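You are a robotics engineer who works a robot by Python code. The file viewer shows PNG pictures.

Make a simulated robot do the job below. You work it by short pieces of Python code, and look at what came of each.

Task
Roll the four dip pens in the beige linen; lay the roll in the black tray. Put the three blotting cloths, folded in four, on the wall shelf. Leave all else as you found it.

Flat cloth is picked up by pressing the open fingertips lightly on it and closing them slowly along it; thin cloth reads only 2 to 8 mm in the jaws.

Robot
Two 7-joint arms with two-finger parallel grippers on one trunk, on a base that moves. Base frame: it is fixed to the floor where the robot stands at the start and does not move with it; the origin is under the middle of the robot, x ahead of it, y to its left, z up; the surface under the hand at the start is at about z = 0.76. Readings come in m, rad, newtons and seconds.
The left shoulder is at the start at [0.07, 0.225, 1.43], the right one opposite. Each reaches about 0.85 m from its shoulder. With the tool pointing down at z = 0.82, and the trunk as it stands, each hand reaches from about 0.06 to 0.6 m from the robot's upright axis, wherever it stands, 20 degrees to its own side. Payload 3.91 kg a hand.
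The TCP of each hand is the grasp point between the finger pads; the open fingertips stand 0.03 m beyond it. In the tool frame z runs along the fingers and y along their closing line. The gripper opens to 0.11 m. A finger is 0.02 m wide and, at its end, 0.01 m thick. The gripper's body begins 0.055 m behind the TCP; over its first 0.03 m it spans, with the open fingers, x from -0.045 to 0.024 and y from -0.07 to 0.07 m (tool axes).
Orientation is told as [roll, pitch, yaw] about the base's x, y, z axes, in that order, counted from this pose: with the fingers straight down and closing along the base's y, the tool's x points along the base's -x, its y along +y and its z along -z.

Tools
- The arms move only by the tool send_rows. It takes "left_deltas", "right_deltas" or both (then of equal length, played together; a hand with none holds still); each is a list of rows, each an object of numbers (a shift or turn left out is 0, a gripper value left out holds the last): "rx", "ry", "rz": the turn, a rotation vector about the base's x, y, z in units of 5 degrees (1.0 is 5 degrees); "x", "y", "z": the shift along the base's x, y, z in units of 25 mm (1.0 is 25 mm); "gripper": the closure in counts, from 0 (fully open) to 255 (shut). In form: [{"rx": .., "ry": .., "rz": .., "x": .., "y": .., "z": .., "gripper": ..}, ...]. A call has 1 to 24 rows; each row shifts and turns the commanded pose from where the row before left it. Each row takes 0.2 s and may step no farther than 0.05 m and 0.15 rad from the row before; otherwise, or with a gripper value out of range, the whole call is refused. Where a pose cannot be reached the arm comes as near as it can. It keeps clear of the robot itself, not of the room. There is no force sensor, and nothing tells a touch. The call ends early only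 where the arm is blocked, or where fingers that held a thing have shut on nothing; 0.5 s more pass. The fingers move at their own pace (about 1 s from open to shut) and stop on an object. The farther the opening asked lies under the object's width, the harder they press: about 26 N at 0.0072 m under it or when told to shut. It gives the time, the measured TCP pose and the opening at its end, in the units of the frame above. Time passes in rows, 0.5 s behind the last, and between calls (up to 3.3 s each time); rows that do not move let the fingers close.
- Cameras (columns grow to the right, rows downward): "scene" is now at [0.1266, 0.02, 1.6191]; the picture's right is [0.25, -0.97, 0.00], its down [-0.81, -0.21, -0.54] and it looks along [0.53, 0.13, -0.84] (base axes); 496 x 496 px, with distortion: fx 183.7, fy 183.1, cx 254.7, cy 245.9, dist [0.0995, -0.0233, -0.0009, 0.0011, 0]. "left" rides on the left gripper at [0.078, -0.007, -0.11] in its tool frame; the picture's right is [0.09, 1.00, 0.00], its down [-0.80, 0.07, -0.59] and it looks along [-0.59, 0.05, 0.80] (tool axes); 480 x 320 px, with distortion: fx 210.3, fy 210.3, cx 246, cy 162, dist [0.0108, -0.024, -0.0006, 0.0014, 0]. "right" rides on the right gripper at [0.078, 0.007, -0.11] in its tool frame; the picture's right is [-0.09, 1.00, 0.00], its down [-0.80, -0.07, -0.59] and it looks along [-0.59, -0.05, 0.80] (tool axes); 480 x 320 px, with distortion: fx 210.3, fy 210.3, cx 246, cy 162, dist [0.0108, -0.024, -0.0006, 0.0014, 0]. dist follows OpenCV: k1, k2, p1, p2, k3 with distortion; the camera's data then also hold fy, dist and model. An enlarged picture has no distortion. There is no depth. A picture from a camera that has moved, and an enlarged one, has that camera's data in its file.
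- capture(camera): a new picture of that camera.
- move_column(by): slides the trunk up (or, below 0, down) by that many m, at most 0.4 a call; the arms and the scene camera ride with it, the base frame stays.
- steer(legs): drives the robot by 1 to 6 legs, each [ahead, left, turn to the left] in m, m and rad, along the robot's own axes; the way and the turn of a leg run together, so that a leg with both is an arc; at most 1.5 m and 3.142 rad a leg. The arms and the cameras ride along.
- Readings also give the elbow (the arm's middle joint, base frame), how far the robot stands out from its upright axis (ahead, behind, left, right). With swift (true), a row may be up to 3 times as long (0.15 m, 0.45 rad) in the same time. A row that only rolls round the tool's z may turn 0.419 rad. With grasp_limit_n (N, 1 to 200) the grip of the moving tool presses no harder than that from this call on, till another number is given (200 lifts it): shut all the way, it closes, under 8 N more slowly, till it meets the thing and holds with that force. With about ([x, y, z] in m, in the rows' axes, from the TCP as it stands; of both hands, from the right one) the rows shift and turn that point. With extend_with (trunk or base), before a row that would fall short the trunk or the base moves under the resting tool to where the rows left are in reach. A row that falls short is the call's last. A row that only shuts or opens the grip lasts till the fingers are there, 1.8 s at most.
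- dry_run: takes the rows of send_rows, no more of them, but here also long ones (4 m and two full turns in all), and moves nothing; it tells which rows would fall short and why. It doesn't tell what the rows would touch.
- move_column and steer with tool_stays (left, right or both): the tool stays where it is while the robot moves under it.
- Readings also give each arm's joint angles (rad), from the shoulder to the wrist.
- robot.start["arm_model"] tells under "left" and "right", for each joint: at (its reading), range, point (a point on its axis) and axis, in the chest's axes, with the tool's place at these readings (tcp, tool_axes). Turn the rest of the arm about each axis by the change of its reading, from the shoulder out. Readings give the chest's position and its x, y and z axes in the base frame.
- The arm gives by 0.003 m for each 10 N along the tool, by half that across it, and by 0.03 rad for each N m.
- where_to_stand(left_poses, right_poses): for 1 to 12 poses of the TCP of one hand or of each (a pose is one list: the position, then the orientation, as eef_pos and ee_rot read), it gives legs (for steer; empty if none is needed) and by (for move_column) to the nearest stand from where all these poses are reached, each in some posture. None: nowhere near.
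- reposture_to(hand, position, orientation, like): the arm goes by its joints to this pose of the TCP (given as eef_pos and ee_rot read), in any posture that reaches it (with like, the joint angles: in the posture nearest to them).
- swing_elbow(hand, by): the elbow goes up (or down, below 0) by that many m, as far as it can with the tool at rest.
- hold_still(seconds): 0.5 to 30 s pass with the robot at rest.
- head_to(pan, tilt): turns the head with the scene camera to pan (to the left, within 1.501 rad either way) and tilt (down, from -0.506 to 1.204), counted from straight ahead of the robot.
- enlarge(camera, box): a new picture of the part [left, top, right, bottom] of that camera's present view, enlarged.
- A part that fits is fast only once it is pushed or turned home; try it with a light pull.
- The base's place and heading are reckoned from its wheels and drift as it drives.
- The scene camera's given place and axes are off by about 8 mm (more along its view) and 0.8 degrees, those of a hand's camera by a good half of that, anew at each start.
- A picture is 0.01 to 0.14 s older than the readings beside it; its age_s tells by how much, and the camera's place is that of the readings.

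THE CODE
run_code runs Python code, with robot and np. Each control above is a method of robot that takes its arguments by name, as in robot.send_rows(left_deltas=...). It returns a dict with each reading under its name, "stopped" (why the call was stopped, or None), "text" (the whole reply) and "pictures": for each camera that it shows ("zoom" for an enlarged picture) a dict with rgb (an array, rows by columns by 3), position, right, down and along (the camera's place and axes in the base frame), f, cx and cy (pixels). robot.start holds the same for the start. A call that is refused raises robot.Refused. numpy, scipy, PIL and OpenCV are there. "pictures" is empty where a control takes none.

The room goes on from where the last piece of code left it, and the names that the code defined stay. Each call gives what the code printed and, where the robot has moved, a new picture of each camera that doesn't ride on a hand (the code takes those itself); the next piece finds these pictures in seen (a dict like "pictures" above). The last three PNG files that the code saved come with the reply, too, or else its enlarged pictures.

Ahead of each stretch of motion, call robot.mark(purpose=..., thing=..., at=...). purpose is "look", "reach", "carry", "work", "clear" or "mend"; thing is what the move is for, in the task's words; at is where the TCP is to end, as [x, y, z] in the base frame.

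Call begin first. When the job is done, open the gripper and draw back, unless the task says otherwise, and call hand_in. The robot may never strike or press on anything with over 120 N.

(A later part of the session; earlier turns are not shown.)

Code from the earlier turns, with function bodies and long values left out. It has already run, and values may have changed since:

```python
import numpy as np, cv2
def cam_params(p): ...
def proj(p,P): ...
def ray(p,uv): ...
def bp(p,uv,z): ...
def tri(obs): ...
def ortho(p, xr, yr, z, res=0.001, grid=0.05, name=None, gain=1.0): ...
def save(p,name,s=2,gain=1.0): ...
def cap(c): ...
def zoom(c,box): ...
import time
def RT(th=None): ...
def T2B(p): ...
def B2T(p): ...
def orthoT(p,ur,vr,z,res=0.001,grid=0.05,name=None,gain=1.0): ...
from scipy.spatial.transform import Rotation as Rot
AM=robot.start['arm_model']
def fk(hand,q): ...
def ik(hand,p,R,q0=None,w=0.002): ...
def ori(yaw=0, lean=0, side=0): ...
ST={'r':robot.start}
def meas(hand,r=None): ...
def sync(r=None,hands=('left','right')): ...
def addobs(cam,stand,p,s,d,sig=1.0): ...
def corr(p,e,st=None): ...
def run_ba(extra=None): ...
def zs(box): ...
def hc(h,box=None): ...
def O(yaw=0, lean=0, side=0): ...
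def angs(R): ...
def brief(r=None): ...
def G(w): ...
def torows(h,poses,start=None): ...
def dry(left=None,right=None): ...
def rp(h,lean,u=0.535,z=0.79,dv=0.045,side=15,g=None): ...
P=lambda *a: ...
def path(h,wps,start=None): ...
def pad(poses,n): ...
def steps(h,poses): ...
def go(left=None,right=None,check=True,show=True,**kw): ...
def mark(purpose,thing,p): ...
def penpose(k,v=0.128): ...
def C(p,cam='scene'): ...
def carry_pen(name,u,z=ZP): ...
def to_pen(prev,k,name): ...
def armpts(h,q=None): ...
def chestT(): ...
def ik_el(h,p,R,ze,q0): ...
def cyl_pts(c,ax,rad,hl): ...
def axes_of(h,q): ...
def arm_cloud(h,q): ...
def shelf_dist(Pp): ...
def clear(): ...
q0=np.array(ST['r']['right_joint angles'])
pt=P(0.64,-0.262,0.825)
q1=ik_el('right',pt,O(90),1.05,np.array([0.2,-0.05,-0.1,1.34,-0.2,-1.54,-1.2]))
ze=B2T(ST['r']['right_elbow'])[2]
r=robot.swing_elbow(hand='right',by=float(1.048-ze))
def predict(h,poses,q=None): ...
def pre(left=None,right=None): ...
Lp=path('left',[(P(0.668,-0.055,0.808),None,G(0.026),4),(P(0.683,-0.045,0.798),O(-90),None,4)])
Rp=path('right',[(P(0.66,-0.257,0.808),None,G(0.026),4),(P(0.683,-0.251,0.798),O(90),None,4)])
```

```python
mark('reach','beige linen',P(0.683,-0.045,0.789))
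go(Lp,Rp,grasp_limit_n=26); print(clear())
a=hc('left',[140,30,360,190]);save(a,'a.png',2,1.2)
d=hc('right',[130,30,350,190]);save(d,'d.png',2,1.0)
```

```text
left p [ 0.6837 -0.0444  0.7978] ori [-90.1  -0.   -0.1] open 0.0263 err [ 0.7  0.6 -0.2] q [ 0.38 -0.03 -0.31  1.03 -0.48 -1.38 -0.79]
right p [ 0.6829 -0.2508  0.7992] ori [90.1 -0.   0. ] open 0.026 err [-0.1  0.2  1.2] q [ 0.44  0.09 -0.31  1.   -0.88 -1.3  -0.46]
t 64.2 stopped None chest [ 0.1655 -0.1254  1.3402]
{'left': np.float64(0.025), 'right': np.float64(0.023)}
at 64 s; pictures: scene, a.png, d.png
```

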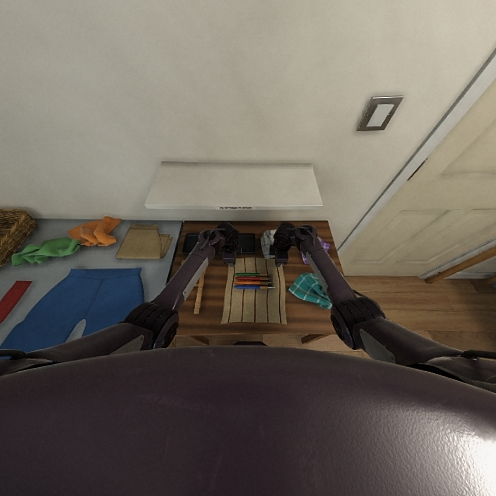

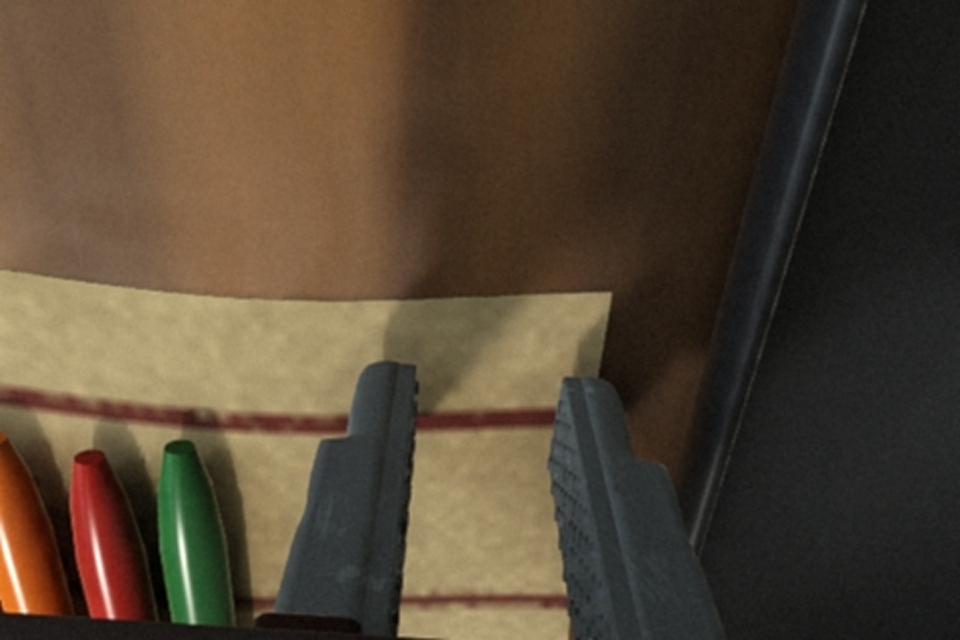

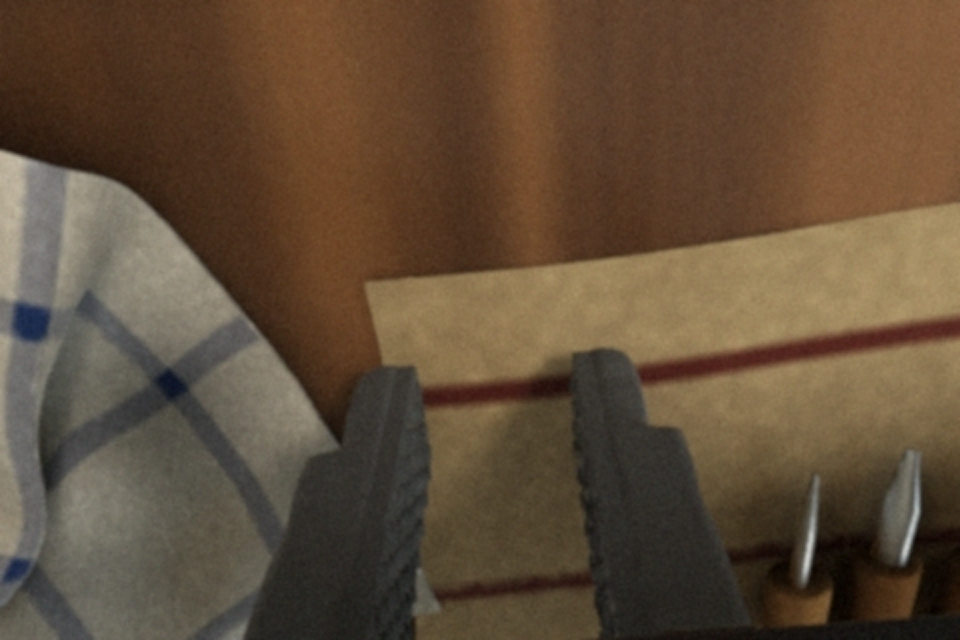

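```python
addobs('left',1,a['raw'],2,dict(lBL=(612,292)),1.0)
addobs('right',1,d['raw'],2,dict(lBR=(366,282)),1.0)
E,X,ZT,ST0=run_ba()
a=C(a['raw'],'left');d=C(d['raw'],'right')
print(bp(a,np.array([(612,292),(600,375)])/2,ZT+0.0015),bp(d,np.array([(366,282),(382,365),(338,447),(440,612)])/2,ZT+0.0015))
```

```text
rms 0.5650425235754906 max 1.9651556775548833
{'scene': array([ 0.0092,  0.0042,  0.0126, -0.0016,  0.0112, -0.0157]), 'left': array([-0.0037,  0.    , -0.0012, -0.0034, -0.0032,  0.0029]), 'right': array([0.0013, 0.0023, 0.0076, 0.0038, 0.0041, 0.0005])}
st [ 0.0022 -0.0013  0.0005] w 0.008853792076904829 zt 0.75718411251434 +- 0.0008774043567004913
blue_n [0.5483 0.0365 0.7763] [0.0006 0.0005 0.001 ]
blue_t [0.5441 0.2086 0.7766] [0.0006 0.0005 0.0011]
cpur [ 0.6802 -0.3765  0.7615] [0.0013 0.001  0.0024]
cteal [ 0.554  -0.284   0.7716] [0.0008 0.001  0.0014]
cwh [ 0.8543 -0.3367  0.7562] [0.0024 0.0012 0.0022]
green_n [0.6077 0.0372 0.7766] [0.0007 0.0006 0.0011]
green_t [0.6039 0.2096 0.7765] [0.0008 0.0006 0.0012]
lBL [ 0.7047 -0.0213  0.7583] [0.0005 0.0005 0.001 ]
lBR [ 0.7041 -0.2726  0.7589] [0.0005 0.0006 0.001 ]
lFL [ 0.4229 -0.0202  0.7591] [0.0005 0.0006 0.0009]
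lFR [ 0.4246 -0.2704  0.7586] [0.001 0.001 0.001]
or_n [0.6656 0.039  0.7763] [0.0009 0.0006 0.0012]
or_t [0.6612 0.2107 0.7767] [0.0009 0.0009 0.0012]
red_n [0.4862 0.0357 0.7761] [0.0004 0.0004 0.0009]
red_t [0.4826 0.2077 0.7764] [0.0005 0.0004 0.0012]
shFR [ 0.7251 -0.3576  1.0854] [0.0185 0.0101 0.0174]
tBL [0.93   0.2211 0.7562] [0.0029 0.002  0.0013]
tBR [ 0.945  -0.5332  0.7562] [0.003  0.0025 0.0013]
tFL [0.3853 0.2124 0.7558] [0.0006 0.0006 0.0013]
tFR [ 0.4006 -0.5416  0.7562] [0.0012 0.0018 0.0013]
[[ 0.705  -0.0212  0.7587]
 [ 0.7058 -0.0381  0.7587]] [[ 0.7041 -0.2724  0.7587]
 [ 0.7039 -0.2564  0.7587]
 [ 0.7158 -0.2394  0.7587]
 [ 0.7011 -0.1937  0.7587]]
at 64 s; pictures: none, as the robot has not moved
```

```python
go(path('left',[(P(0.6835,-0.045,0.7875),None,None,5)]),path('right',[(P(0.683,-0.251,0.7868),None,None,5)]))
a=hc('left',[140,30,360,190]);save(a,'a.png',2,1.2)
d=hc('right',[130,30,350,190]);save(d,'d.png',2,1.0)
```

```text
left p [ 0.6839 -0.0452  0.7915] ori [-90.2   0.1  -0.1] open 0.0263 err [ 0.4 -0.2  4. ] q [ 0.4  -0.03 -0.32  0.99 -0.48 -1.35 -0.8 ]
right p [ 0.683  -0.2507  0.7904] ori [90.2 -0.   0. ] open 0.026 err [-0.   0.3  3.6] q [ 0.46  0.09 -0.35  0.96 -0.84 -1.26 -0.48]
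t 65.5 stopped None chest [ 0.1631 -0.1255  1.3405]
at 66 s; pictures: scene, a.png, d.png
```

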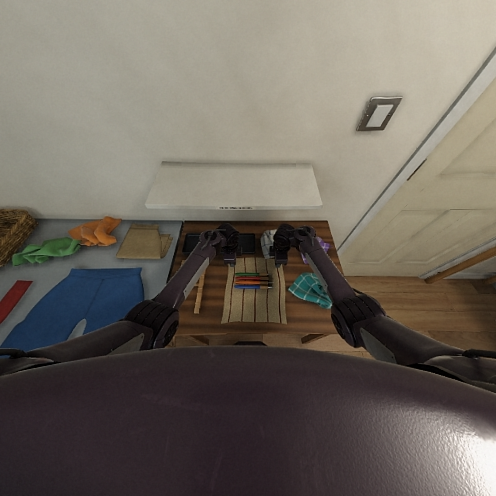

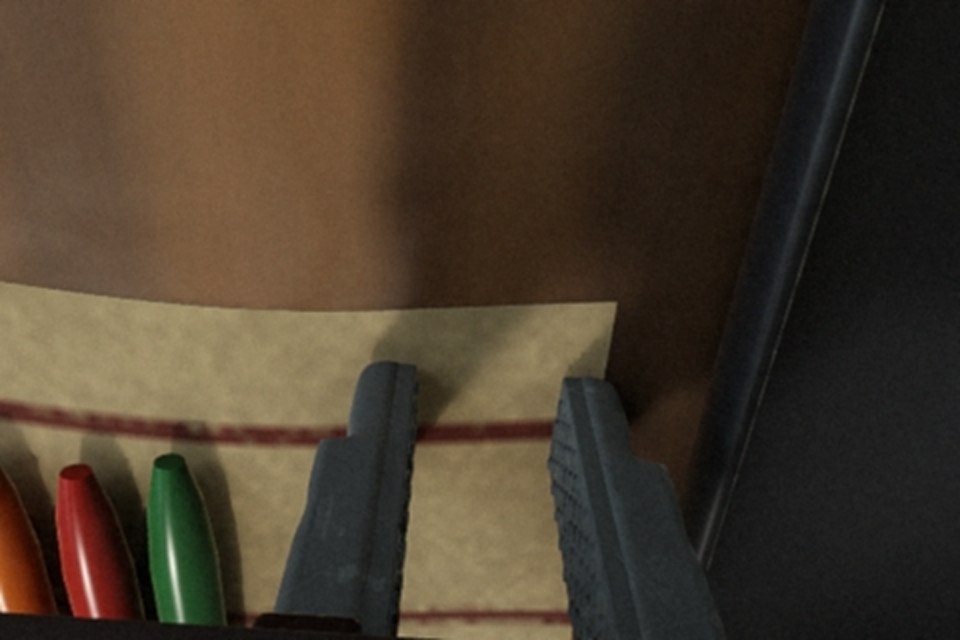

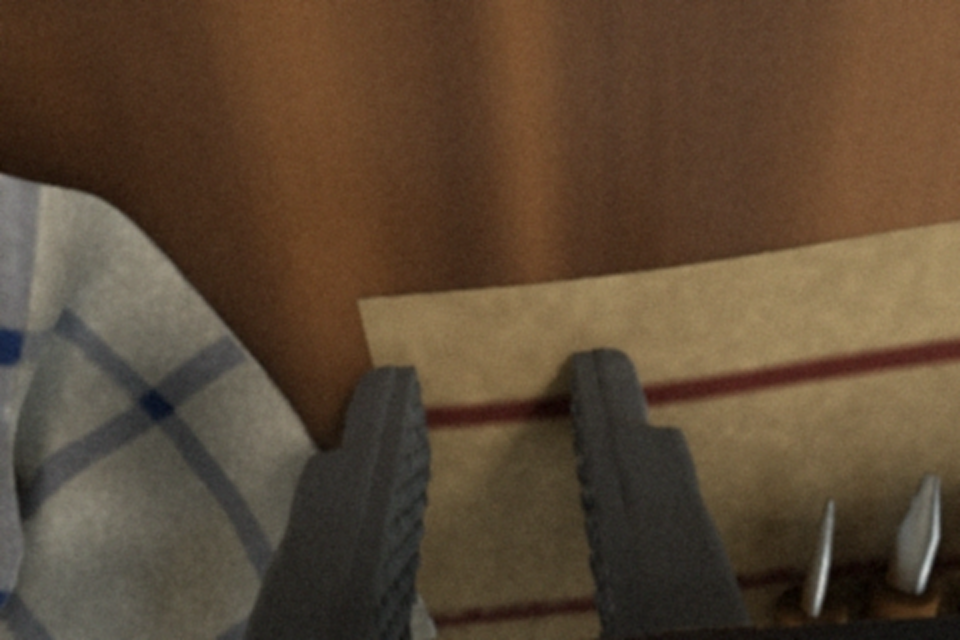

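```python
def closing(w0,step=0.0038):
    gs=[];w=w0-step
    while w>0.0115: gs.append(G(w)); w-=step
    return gs+[255]
gs=closing(0.026); gs=gs+[None]*(7-len(gs))
mark('work','beige linen',P(0.673,-0.045,0.789))
go(path('left',[(P(0.6835,-0.045,0.7893),None,gs[:2],2),(P(0.673,-0.045,0.7893),None,gs[2:],5)]),
   path('right',[(P(0.683,-0.251,0.788),None,gs[:2],2),(P(0.673,-0.251,0.788),None,gs[2:],5)]))
a=hc('left',[140,30,360,190]);save(a,'a.png',2,1.2)
d=hc('right',[130,30,350,190]);save(d,'d.png',2,1.0)
c_=zs([205,235,305,335]);save(c_,'c.png',2,1.2)
```

```text
left p [ 0.6751 -0.0457  0.7915] ori [-90.3   0.4  -0.1] open 0.0018 err [ 2.1 -0.7  2.2] q [ 0.36 -0.02 -0.33  1.05 -0.48 -1.36 -0.78]
right p [ 0.6738 -0.2498  0.7904] ori [90.   0.3  0.1] open 0.0018 err [0.8 1.2 2.4] q [ 0.41  0.1  -0.34  1.02 -0.86 -1.28 -0.46]
t 67.7 stopped None chest [ 0.1647 -0.1254  1.3403]
at 68 s; pictures: scene, a.png, d.png, c.png
```

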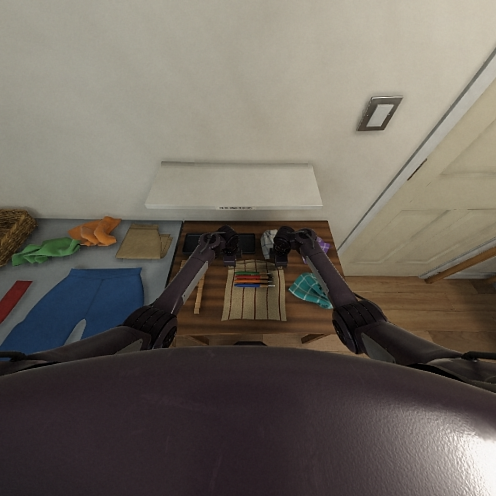

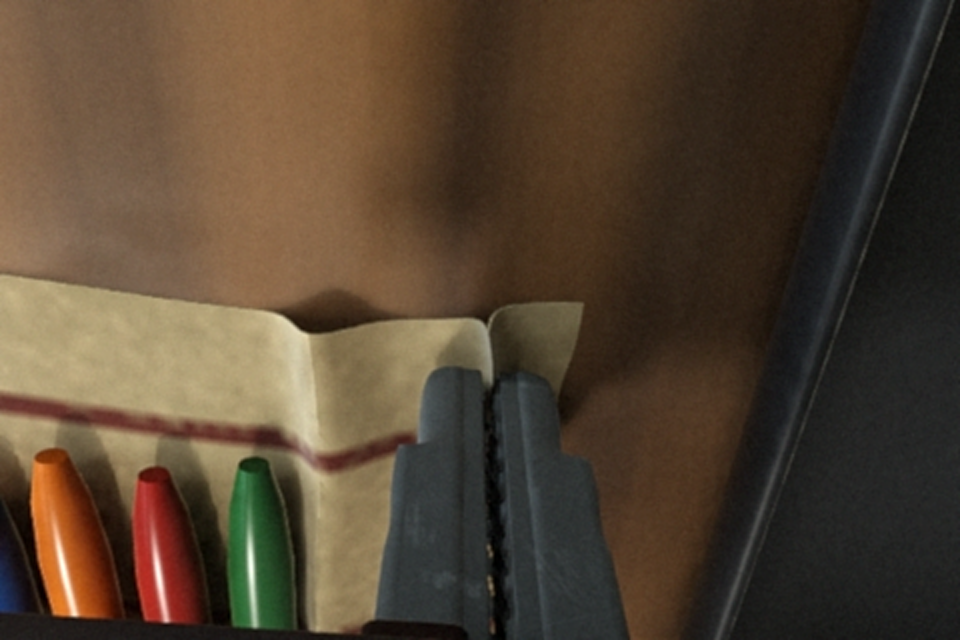

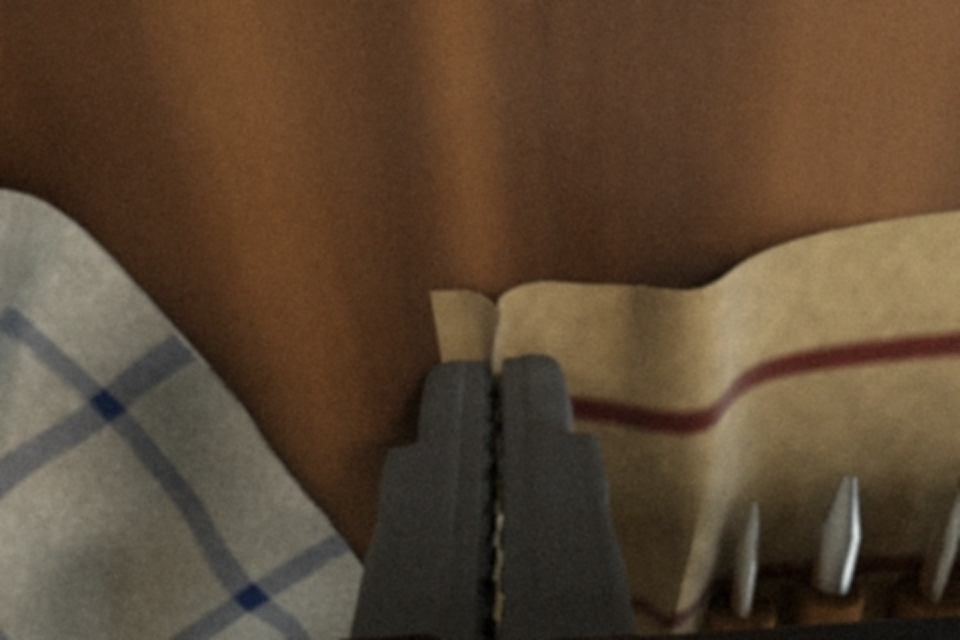

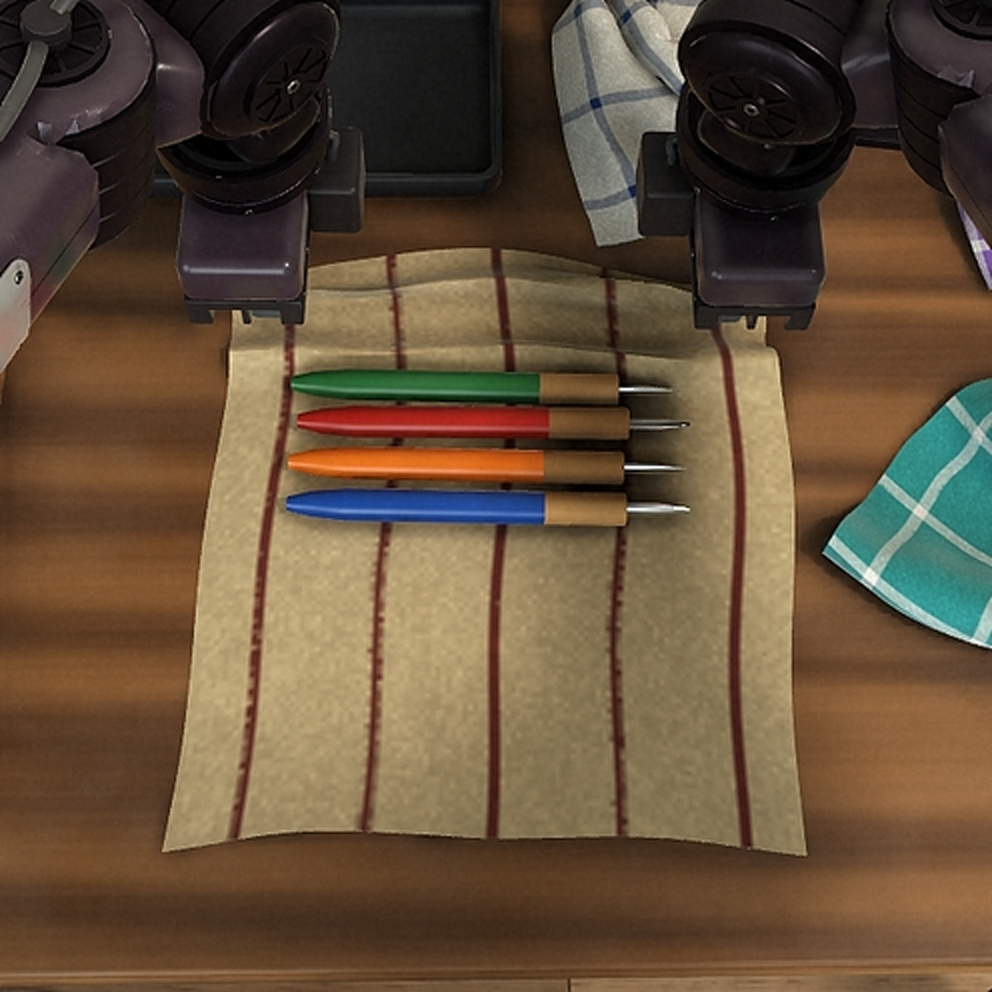

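```python
def tip(p,R): return np.array(p,float)-0.03*R[:,2]
def W(u,v,z,yaw=0,lean=0,side=0,g=None,n=4):
    R=O(yaw,lean,side); return (tip((u,v,z),R),R,g,n)
arc=[(0.662,0.786,8,4),(0.634,0.803,22,4),(0.604,0.799,37,4),(0.576,0.786,48,5)]
Lp=path('left',[W(u,-0.0445,z,-90,l,0,None,n) for u,z,l,n in arc])
Rp=path('right',[W(u,-0.2515,z,90,l,0,None,n) for u,z,l,n in arc])
pre(Lp,Rp)
mark('work','beige linen',Lp[-1][0])
go(Lp,Rp)
a=hc('left',[120,10,380,190]);save(a,'a.png',2,1.2)
d=hc('right',[110,10,370,190]);save(d,'d.png',2,1.0)
c_=zs([205,235,305,335]);save(c_,'c.png',2,1.2)
```

```text
left min shelf 0.033 maxerr 0.0 qend [ 0.25  0.54 -1.53  1.63  0.92 -0.83 -0.81] min j6 -1.37
right min shelf 0.032 maxerr 0.0 qend [ 0.23  0.67 -1.5   1.69  0.85 -0.78 -0.74] min j6 -1.29
every row is in reach
left p [ 0.5536 -0.045   0.8066] ori [-90.1  47.7  -0.3] open 0.0018 err [-0.1 -0.5  0.5] q [ 0.32  0.55 -1.61  1.63  0.92 -0.87 -0.74]
right p [ 0.5538 -0.2516  0.8076] ori [89.8 48.1  0.2] open 0.0018 err [ 0.1 -0.1  1.5] q [ 0.29  0.68 -1.57  1.69  0.86 -0.81 -0.69]
t 72.4 stopped None chest [ 0.1632 -0.1255  1.3402]
at 74 s; pictures: scene, a.png, d.png, c.png
```

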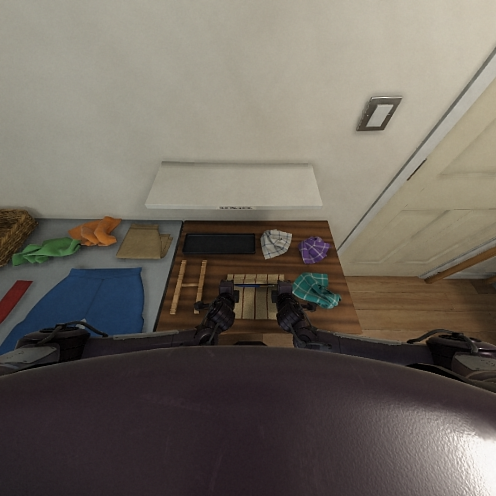

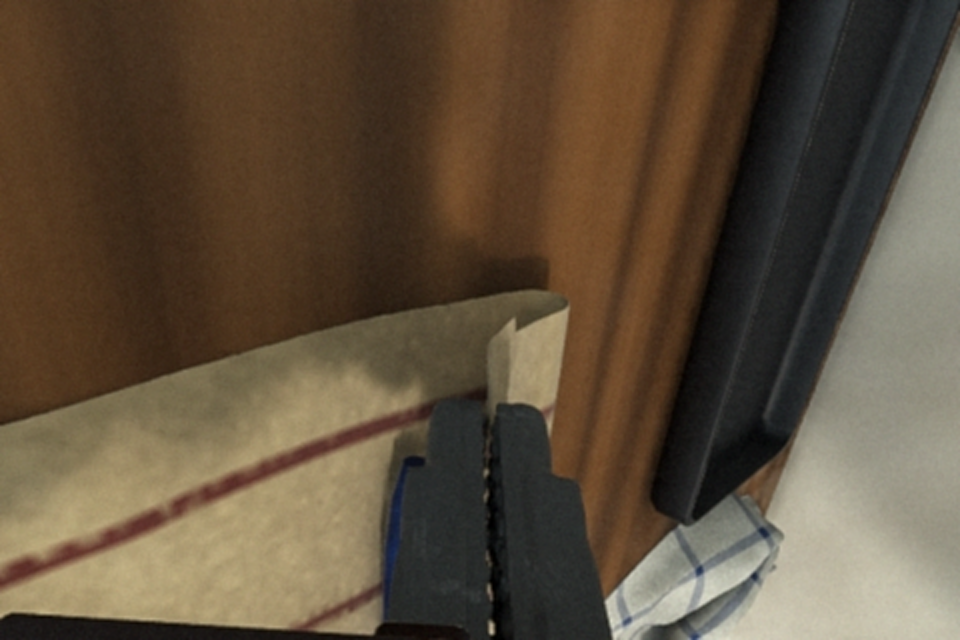

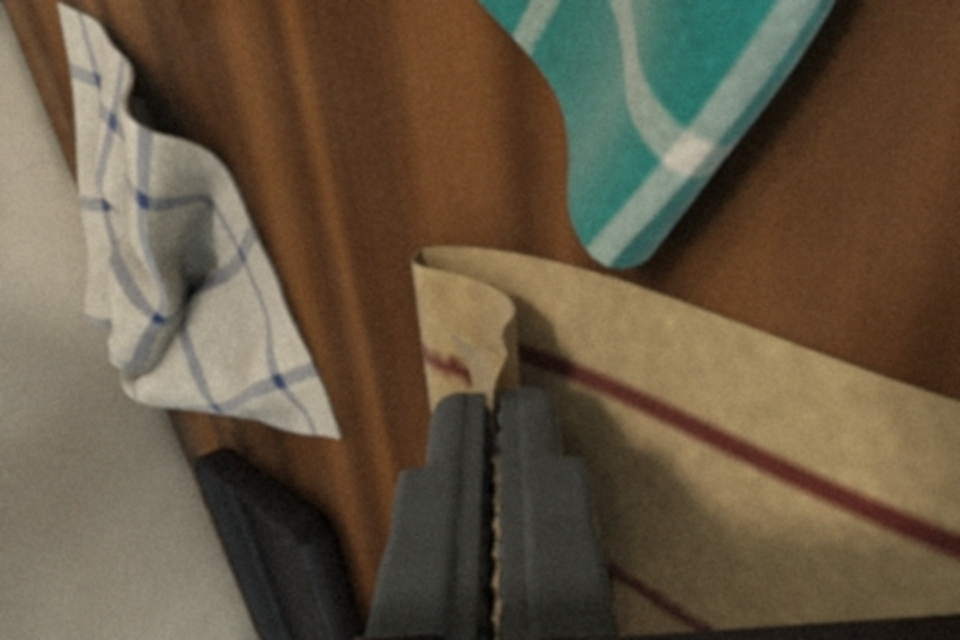

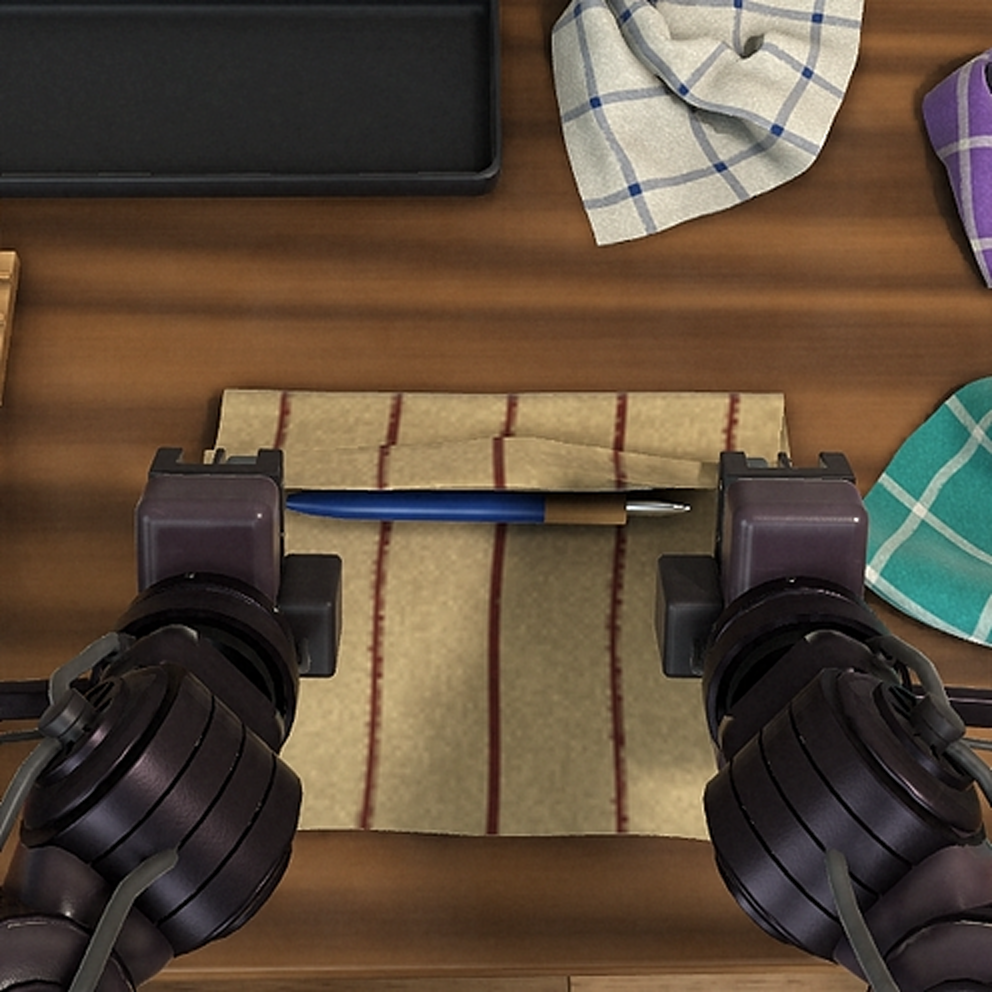

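```python
print(bp(c_,np.array([(500,390),(230,390),(780,394)])/2,0.770))
print(bp(c_,np.array([(500,490),(500,437)])/2,0.79))
print(bp(c_,np.array([(400,507),(500,832)])/2,0.768))
print('fold tri',tri([(c_,(223/2,391/2)),(a,(567/2,300/2))]),tri([(c_,(783/2,394/2)),(d,(414/2,262/2))]))
e_=zs([225,265,285,305]);save(e_,'c.png',2,1.2)
```

```text
[[ 0.6226 -0.1496  0.77  ]
 [ 0.6212 -0.0313  0.77  ]
 [ 0.6222 -0.2729  0.77  ]]
[[ 0.569  -0.1494  0.79  ]
 [ 0.5924 -0.1493  0.79  ]]
[[ 0.5693 -0.1074  0.768 ]
 [ 0.4388 -0.1501  0.768 ]]
fold tri (array([ 0.6208, -0.0276,  0.7714]), [0.0010830279131876924, 0.0010830279131875977]) (array([ 0.623 , -0.2744,  0.7681]), [0.00016218558930390303, 0.00016218558930391504])
at 77 s; pictures: c.png
```

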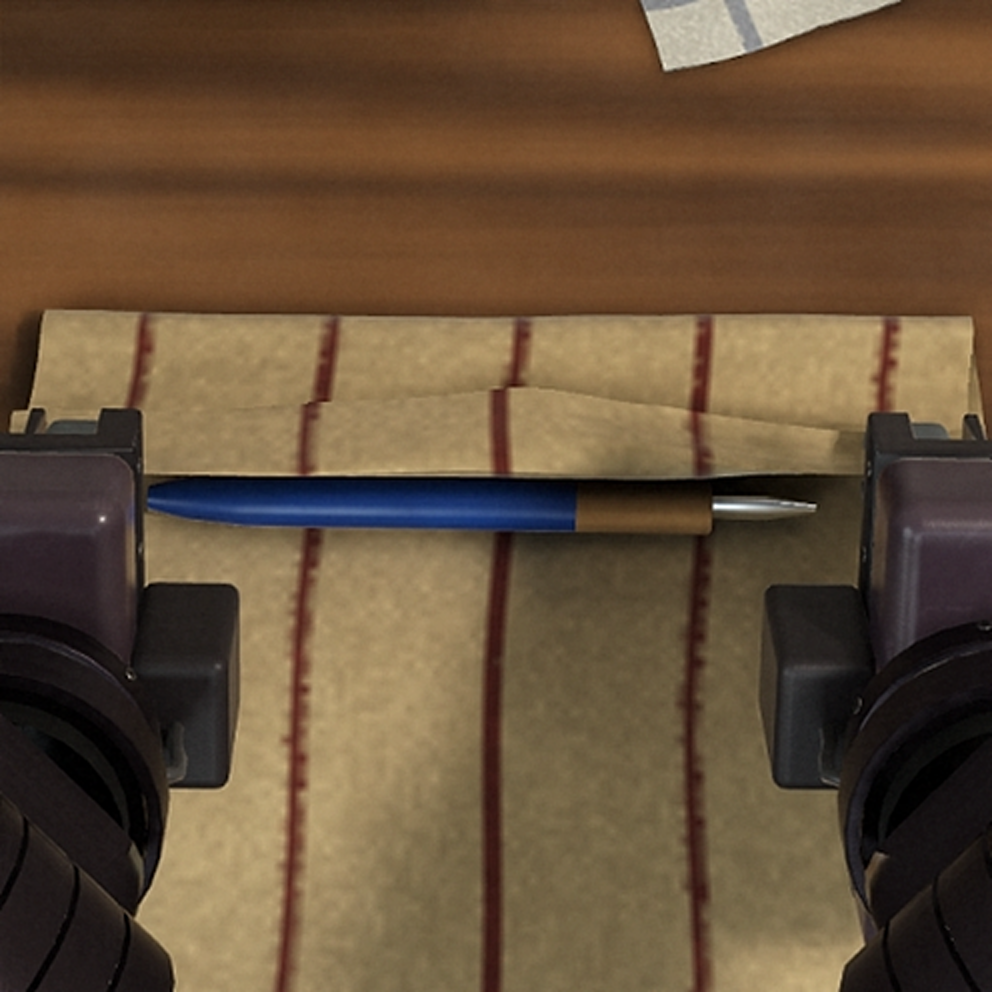

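```python
mark('clear','beige linen',P(0.51,-0.045,0.83))
go(path('left',[(None,None,G(0.016),1)]),path('right',[(None,None,G(0.016),1)]),show=False)
arc=[(0.556,0.786,42,None,3),(0.53,0.790,28,None,3),(0.505,0.795,12,G(0.026),3)]
Lp=path('left',[W(u,-0.0445,z,-90,l,0,g,n) for u,z,l,g,n in arc])
Rp=path('right',[W(u,-0.2515,z,90,l,0,g,n) for u,z,l,g,n in arc])
go(Lp,Rp)
a=hc('left');save(a,'a.png',2,1.2)
d=hc('right');save(d,'d.png',2,1.0)
c_=zs([205,235,305,335]);save(c_,'c.png',2,1.2)
```

```text
left p [ 0.4985 -0.0447  0.8249] ori [-90.1  12.1  -0.2] open 0.0257 err [-0.3 -0.2  0.6] q [-0.17  0.39 -0.67  1.88 -0.21 -1.33 -0.6 ]
right p [ 0.4983 -0.2519  0.825 ] ori [89.8 12.2  0.1] open 0.0257 err [-0.4 -0.4  0.7] q [-0.15  0.5  -0.56  1.9  -0.65 -1.25 -0.22]
t 80.5 stopped None chest [ 0.1628 -0.1255  1.3402]
at 81 s; pictures: scene, a.png, d.png, c.png
```

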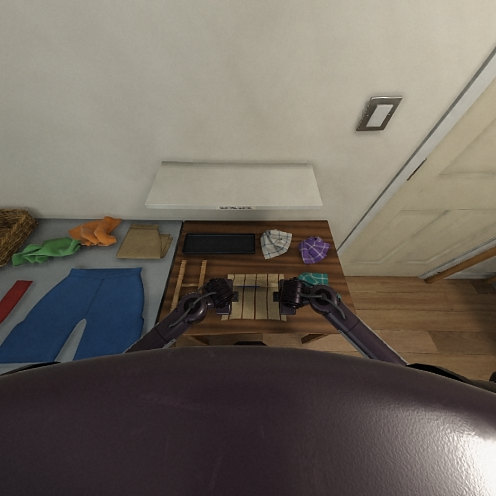

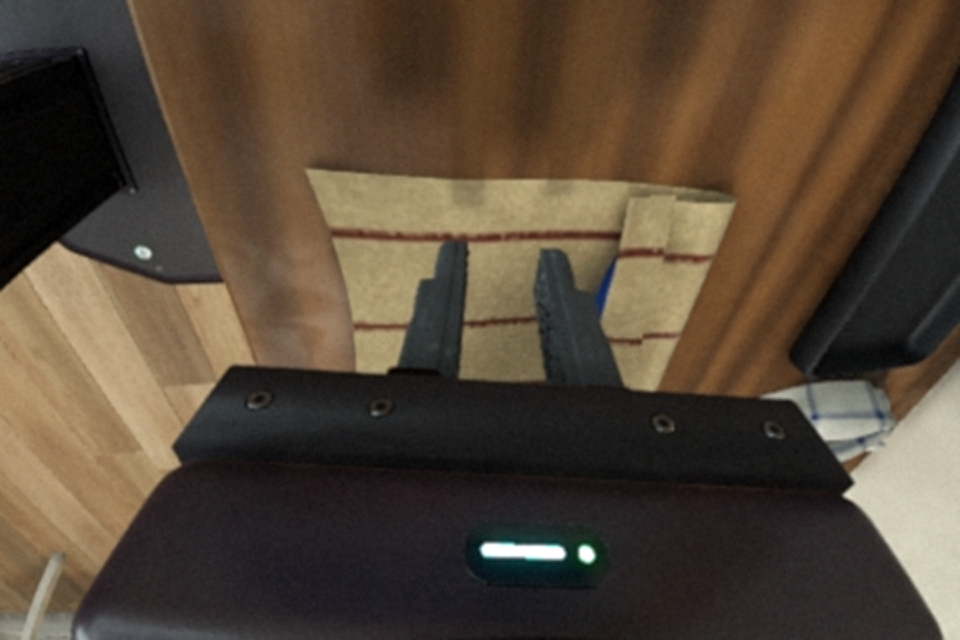

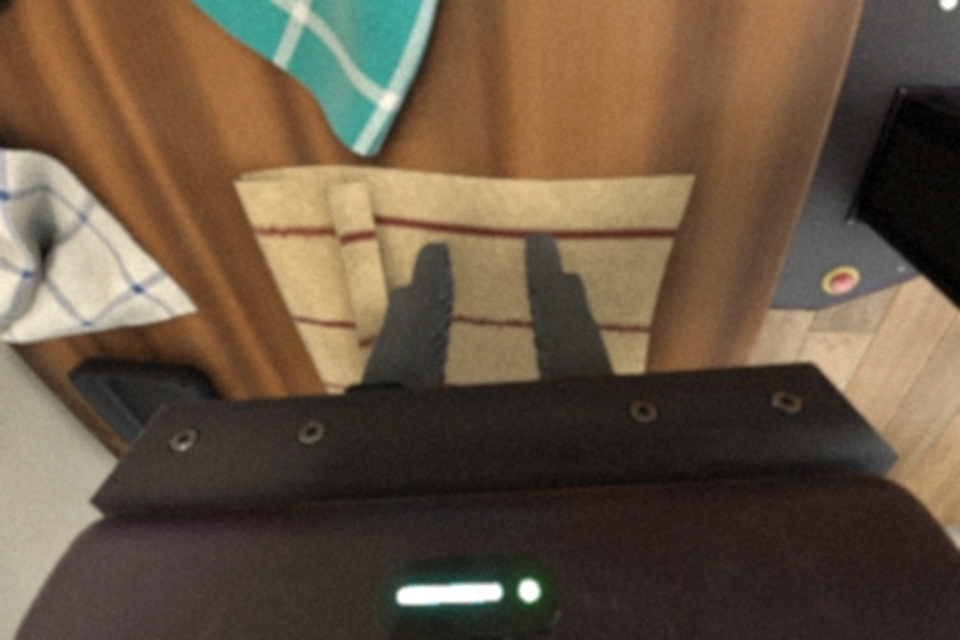

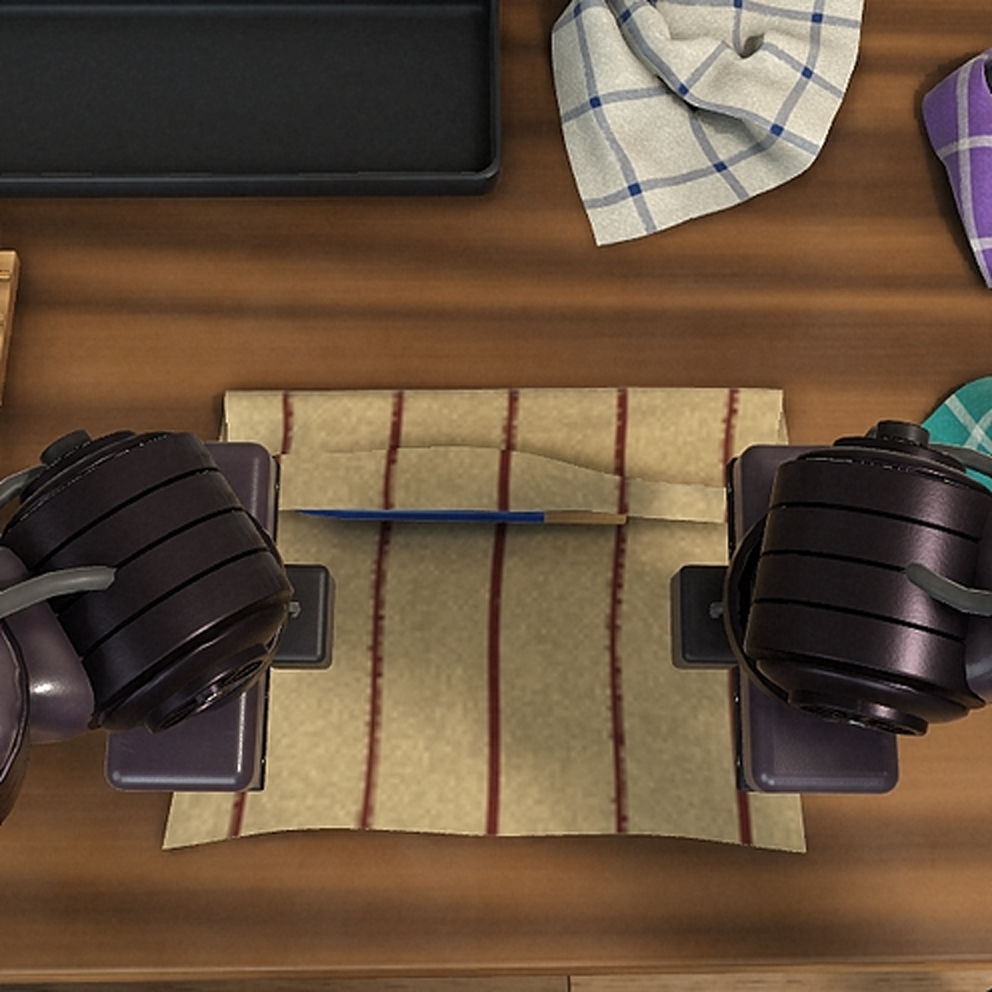

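```python
a=hc('left',[290,80,390,190]);save(a,'a.png',2,1.2)
d=hc('right',[105,70,215,190]);save(d,'d.png',2,1.0)
e_=zs([228,268,282,296]);save(e_,'c.png',2,1.3)
```

```text
at 81 s; pictures: a.png, d.png, c.png
```

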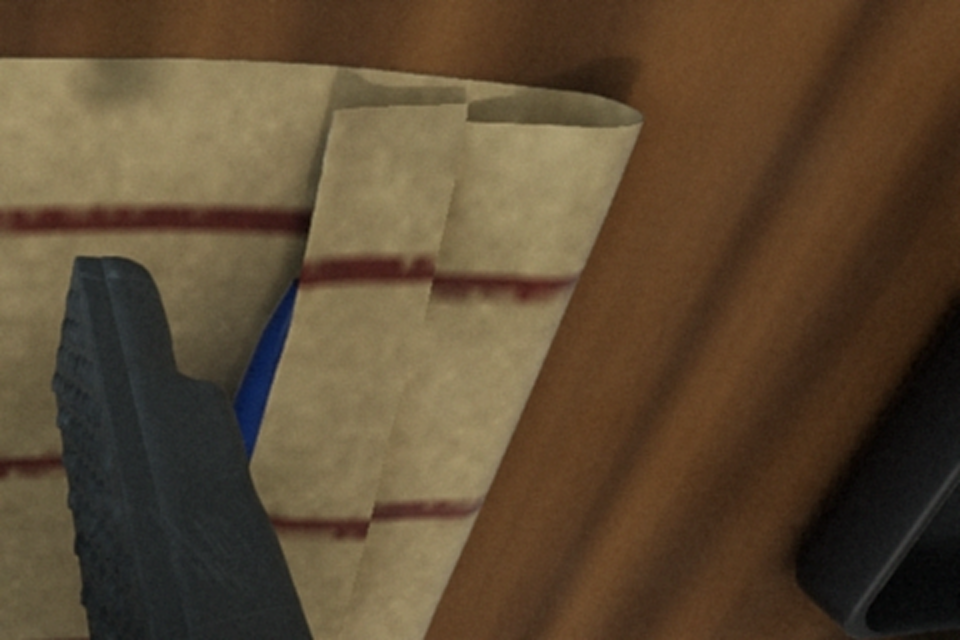

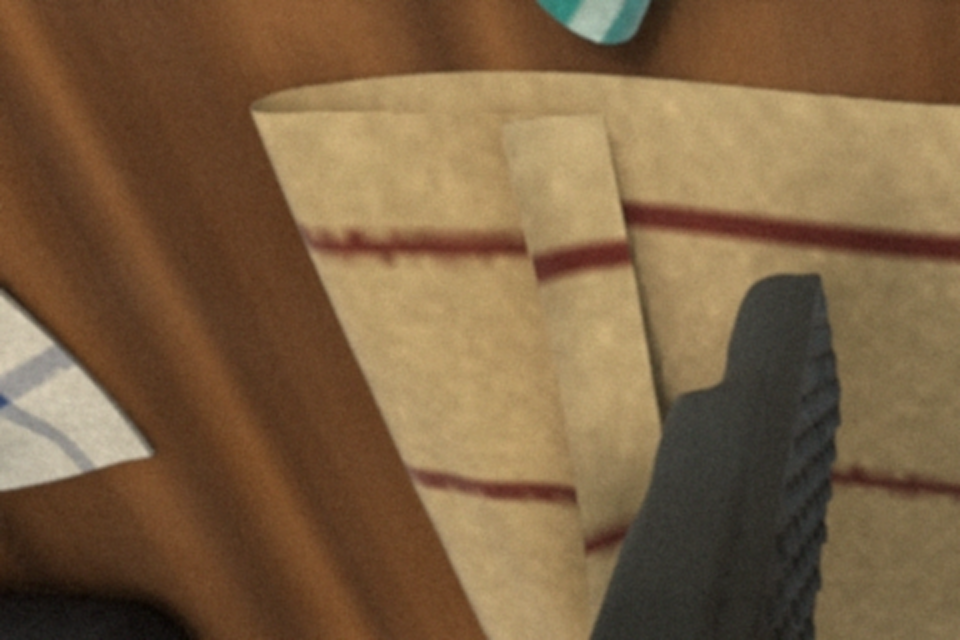

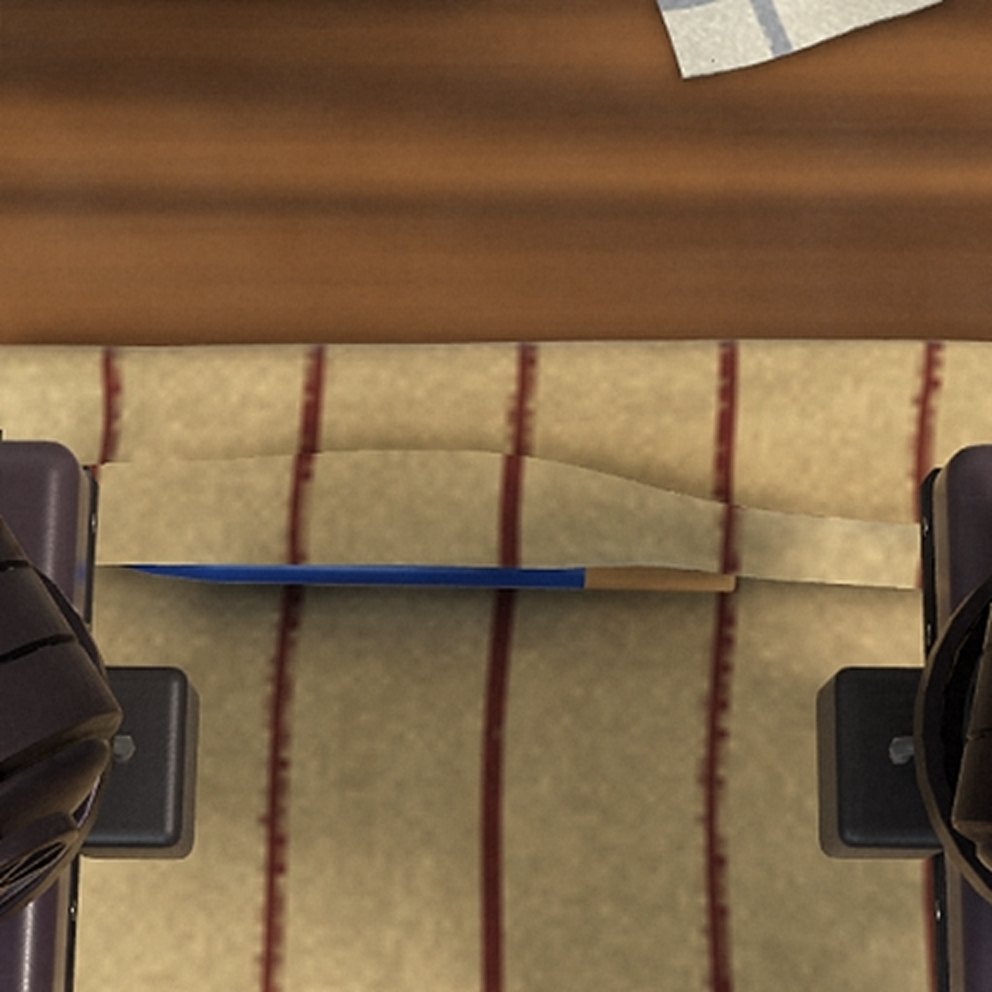

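```python
import shutil, importlib.util, os
print([ (n,shutil.which(n)) for n in ('gcc','cc','g++','clang','tcc')], [(m,importlib.util.find_spec(m) is not None) for m in ('numba','matplotlib','cffi')], os.cpu_count())
```

```text
[('gcc', None), ('cc', None), ('g++', None), ('clang', None), ('tcc', None)] [('numba', False), ('matplotlib', False), ('cffi', False)] 2
at 81 s; pictures: none, as the robot has not moved
```

```python
src=r'''
import numpy as np, cv2, copy
class Sim:
    def __init__(s,B=8,seed=0,N=29,L=0.28,poly=None,pens=None,nh=2):
        rg=np.random.default_rng(seed); s.B=B; s.N=N; s.l=L/(N-1); s.nh=nh
        s.rc=0.0012; s.rp=0.0072; s.rf=0.004
        s.par=dict(pp=rg.uniform(.2,.8,B),pc=rg.uniform(.4,1.,B),ct=rg.uniform(.35,.8,B),fc=rg.uniform(1.,1.6,B),cc=rg.uniform(.25,.7,B),Lg=rg.uniform(.007,.013,B),mp=rg.uniform(.007,.018,B))
        M=N+4+4*nh+2; s.M=M
        poly=np.array(poly,complex); d=np.r_[0,np.cumsum(abs(np.diff(poly)))]; t=np.linspace(0,d[-1],N); s.l=d[-1]/(N-1)
        x=np.zeros(M,complex); x[:N]=np.interp(t,d,poly.real)+1j*np.interp(t,d,poly.imag); x[N:N+4]=pens; x[N+4:-2]=1j; x[-2:]=[-2-0.05j,3-0.05j]
        s.x=np.tile(x,(B,1)); s.v=np.zeros((B,M),complex); s.w=np.zeros((B,M))
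        s.mc=0.014/N
        im=np.zeros((B,M)); im[:,:N]=1/s.mc; im[:,N:N+4]=1/s.par['mp'][:,None]; s.im=im
        s.iI=np.zeros((B,M)); s.iI[:,N:N+4]=2/(s.par['mp'][:,None]*s.rp**2)
        rad=np.r_[[s.rc]*N,[s.rp]*4,[s.rf]*(4*nh),.05,.05]; s.rad=rad
        s.kb=(s.par['Lg']**3*0.49/s.l)[:,None]
        pr=[];F=N+4
        segs=[(j,j+1) for j in range(N-1)]
        for i in range(N):
            pr.append((i,M-2,M-1,'ct'))
            for a,b in segs:
                if a>i or b<i: pr.append((i,a,b,'cc'))
            for f in range(2*nh): pr.append((i,F+2*f,F+2*f+1,'fc'))
        for i in range(N,N+4):
            pr.append((i,M-2,M-1,'ct'))
            for a,b in segs: pr.append((i,a,b,'pc'))
            for j in range(i+1,N+4): pr.append((i,j,j,'pp'))
            for f in range(2*nh): pr.append((i,F+2*f,F+2*f+1,'fc'))
        for f in range(2*nh):
            for a,b in segs: pr.append((F+2*f,a,b,'fc'))
        I=np.array([p[:3] for p in pr]); off=(np.arange(B)*M)[:,None]
        s.I=(I[:,0]+off).ravel(); s.A=(I[:,1]+off).ravel(); s.Bb=(I[:,2]+off).ravel()
        s.mu=np.array([s.par[p[3]] for p in pr]).T.ravel(); s.R=np.tile(rad[I[:,0]]+rad[I[:,1]],B); s.ri=np.tile(rad[I[:,0]],B); s.ra=np.tile(rad[I[:,1]],B)
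        s.st=np.zeros(len(s.I))
        s.h=np.array([[0.6,0.3,0,0.05]]*nh,float); s.op=np.full((B,nh),0.05); s.dz=np.zeros((B,nh)); s.lim=6.0
        s.fing(); s.frames=[]; s.fs=np.zeros((B,nh)); s.fz=np.zeros((B,nh))
    def fing(s):
        F=s.N+4
        for k in range(s.nh):
            u,z,le,_=s.h[k]; a=np.radians(le); ax=np.sin(a)-1j*np.cos(a); yv=np.cos(a)+1j*np.sin(a)
            for f,sg in enumerate((-1,1)):
                c=u+1j*z+(s.dz[:,k]*1j)+sg*(s.op[:,k]/2+s.rf)*yv
                s.x[:,F+4*k+2*f]=c-ax*s.rf; s.x[:,F+4*k+2*f+1]=c-ax*0.075
    def put(s,k,h):
        s.h[k]=h; s.op[:,k]=h[3]; s.dz[:,k]=0; s.fing()
    def run(s,T,h0=None,h1=None,dt=1e-4,snap=True):
        n=int(T/dt); st=s.h.copy(); en=s.h.copy()
        if h0 is not None: en[0]=h0
        if h1 is not None: en[1]=h1
        N=s.N;F=N+4;BM=s.B*s.M;k=5000.;ks=8000.
        x=s.x.ravel();v=s.v.ravel();w=s.w.ravel()
        for it in range(n):
            if it%10==0:
                old=s.x[:,F:-2].copy()
                s.h=st+(en-st)*min(1,(it+10)/n)
                for j in range(s.nh):
                    tg=s.h[j,3]; vel=np.clip((tg-s.op[:,j])/(10*dt),-.12,.12)
                    vel=np.maximum(vel,(s.fs[:,j]-s.lim)*0.02); s.op[:,j]+=np.minimum(vel,.12)*10*dt
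                    s.dz[:,j]+=(s.fz[:,j]/2000-s.dz[:,j])*0.05
                s.fing(); s.v[:,F:-2]=(s.x[:,F:-2]-old)/(10*dt); s.x[:,F:-2]=old
            if it%40==0:
                e=x[s.Bb]-x[s.A]; r=x[s.I]-x[s.A]; t=np.clip((r*e.conj()).real/(abs(e)**2+1e-14),0,1)
                m=abs(r-t*e)<s.R+0.0025
                if it: s.st[act]=sa
                s.st[~m]=0; act=np.nonzero(m)[0]; I=s.I[act];A=s.A[act];Bb=s.Bb[act];mu=s.mu[act];R=s.R[act];ri=s.ri[act];ra=s.ra[act];sa=s.st[act]
                IAB=np.r_[I,A,Bb]; IA=np.r_[I,A]
            xa=x[A]; e=x[Bb]-xa; r=x[I]-xa; t=np.clip((r*e.conj()).real/((e*e.conj()).real+1e-14),0,1)
            d=r-t*e; dist=abs(d)+1e-12; nn=d/dist; pen=R-dist
            rv=(v[I]-v[A]*(1-t)-v[Bb]*t)*nn.conj()
            fn=np.maximum(0,k*pen-0.5*rv.real)*(pen>0)
            vt=rv.imag-w[I]*ri-w[A]*ra
            sa=sa+vt*dt; mx=mu*fn; sa=np.clip(sa,-mx/(.5*k),mx/(.5*k)); ft=np.clip(-.5*k*sa-0.2*vt,-mx,mx)
            f=(fn+1j*ft)*nn; ff=np.r_[f,-f*(1-t),-f*t]
            Fo=(np.bincount(IAB,ff.real,BM)+1j*np.bincount(IAB,ff.imag,BM)).reshape(s.B,s.M)
            tq=np.bincount(IA,np.r_[-ft*ri,-ft*ra],BM).reshape(s.B,s.M)
            ee=np.diff(s.x[:,:N],axis=1); ln=abs(ee); tt=ee/ln
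            fe=(ks*(ln-s.l)+0.5*(np.diff(s.v[:,:N],axis=1)*tt.conj()).real)*tt
            tb=s.kb*(tt[:,1:]*tt[:,:-1].conj()).imag
            g=np.zeros_like(ln); g[:,1:]+=tb; g[:,:-1]-=tb
            fe=fe+1j*tt*g/ln
            Fo[:,:N-1]+=fe; Fo[:,1:N]-=fe
            if it%10==9:
                for j in range(s.nh):
                    a=np.radians(s.h[j,2]); yv=np.exp(1j*a); f1=Fo[:,F+4*j]+Fo[:,F+4*j+1]; f2=Fo[:,F+4*j+2]+Fo[:,F+4*j+3]
                    s.fs[:,j]=0.7*s.fs[:,j]+0.3*((f2-f1)*yv.conjugate()).real/2; s.fz[:,j]=(f1+f2).imag
            s.v[:,:F]+=dt*(Fo[:,:F]*s.im[:,:F]-9.81j-8*s.v[:,:F]); s.w+=dt*(tq*s.iI-15*s.w)
            s.x+=s.v*dt
        s.st[act]=sa
        if snap: s.snap()
    def turns(s):
        out=[]
        for b in range(s.B):
            o=[]
            for c in list(s.x[b,s.N:s.N+4]):
                a=np.unwrap(np.angle(s.x[b,:s.N]-c)); o.append((a[-1]-a[0])/2/np.pi)
            out.append(o)
        return np.array(out)
    def snap(s,W=150,H=78,sc=1150):
        row=[]
        for b in range(s.B):
            im=np.full((H,W,3),255,np.uint8); c=s.x[b,s.N:s.N+4].real.mean()
            T=lambda z:(int((W*.55+(z.real-c)*sc)*16),int((H-5-z.imag*sc)*16))
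            cv2.line(im,(0,H-5),(W,H-5),(150,150,150),1); cv2.line(im,(0,0),(0,H),(150,150,150),1)
            for f in range(2*s.nh): cv2.line(im,T(s.x[b,s.N+4+2*f]),T(s.x[b,s.N+5+2*f]),(90,90,90) if f<2 else (170,120,200),int(2*s.rf*sc),cv2.LINE_AA,4)
            for j,co in enumerate([(0,0,255),(255,140,0),(220,0,0),(0,150,0)]): cv2.circle(im,T(s.x[b,s.N+j]),int(s.rp*sc*16),co,-1,cv2.LINE_AA,4)
            cv2.polylines(im,[np.array([T(z) for z in s.x[b,:s.N]],np.int32)],False,(0,0,0),1,cv2.LINE_AA,4)
            cv2.circle(im,T(s.x[b,s.N-1]),32,(255,0,255),-1,cv2.LINE_AA,4)
            row.append(im)
        s.frames.append(np.hstack(row))
    def copy(s):
        c=copy.deepcopy(s); c.frames=[]; return c
    def show(s,name):
        cv2.imwrite(name,np.vstack(s.frames)[...,::-1])
'''
open('sim2d.py','w').write(src); exec(src)
arcp=[0.6125+0.0098j+0.0086*np.exp(1j*a) for a in np.linspace(-np.pi/2,np.pi/2,8)]
poly=[0.437+0.0012j]+arcp+[0.566+0.0184j,0.5655+0.021j,0.585+0.021j]
t0=time.time()
S=Sim(poly=poly,pens=[0.569+0.0096j,0.5835+0.0096j,0.598+0.0096j,0.6125+0.0096j]); print(S.l*28,{k:v.round(3) for k,v in S.par.items()})
S.put(0,[0.606,0.03,0,0.0]); S.run(0.4)
S.run(0.3,[0.606,0.0185,0,0]); S.run(0.5,[0.585,0.0185,0,0]); S.run(0.5,[0.561,0.0185,0,0]); S.run(0.4,[0.561,0.04,0,0])
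S.show('s.png'); print(time.time()-t0)
```

```text
0.2709391609073152 {'pp': array([0.582, 0.362, 0.225, 0.21 , 0.688, 0.748, 0.564, 0.638]), 'pc': array([0.726, 0.961, 0.89 , 0.402, 0.914, 0.42 , 0.838, 0.505]), 'ct': array([0.738, 0.594, 0.485, 0.54 , 0.363, 0.406, 0.652, 0.641]), 'fc': array([1.369, 1.23 , 1.598, 1.589, 1.411, 1.39 , 1.413, 1.233]), 'cc': array([0.311, 0.575, 0.486, 0.39 , 0.469, 0.65 , 0.67 , 0.411]), 'Lg': array([0.01 , 0.009, 0.011, 0.009, 0.009, 0.012, 0.008, 0.011]), 'mp': array([0.008, 0.016, 0.016, 0.01 , 0.017, 0.008, 0.011, 0.009])}
6.137411594390869
at 81 s; pictures: s.png
```

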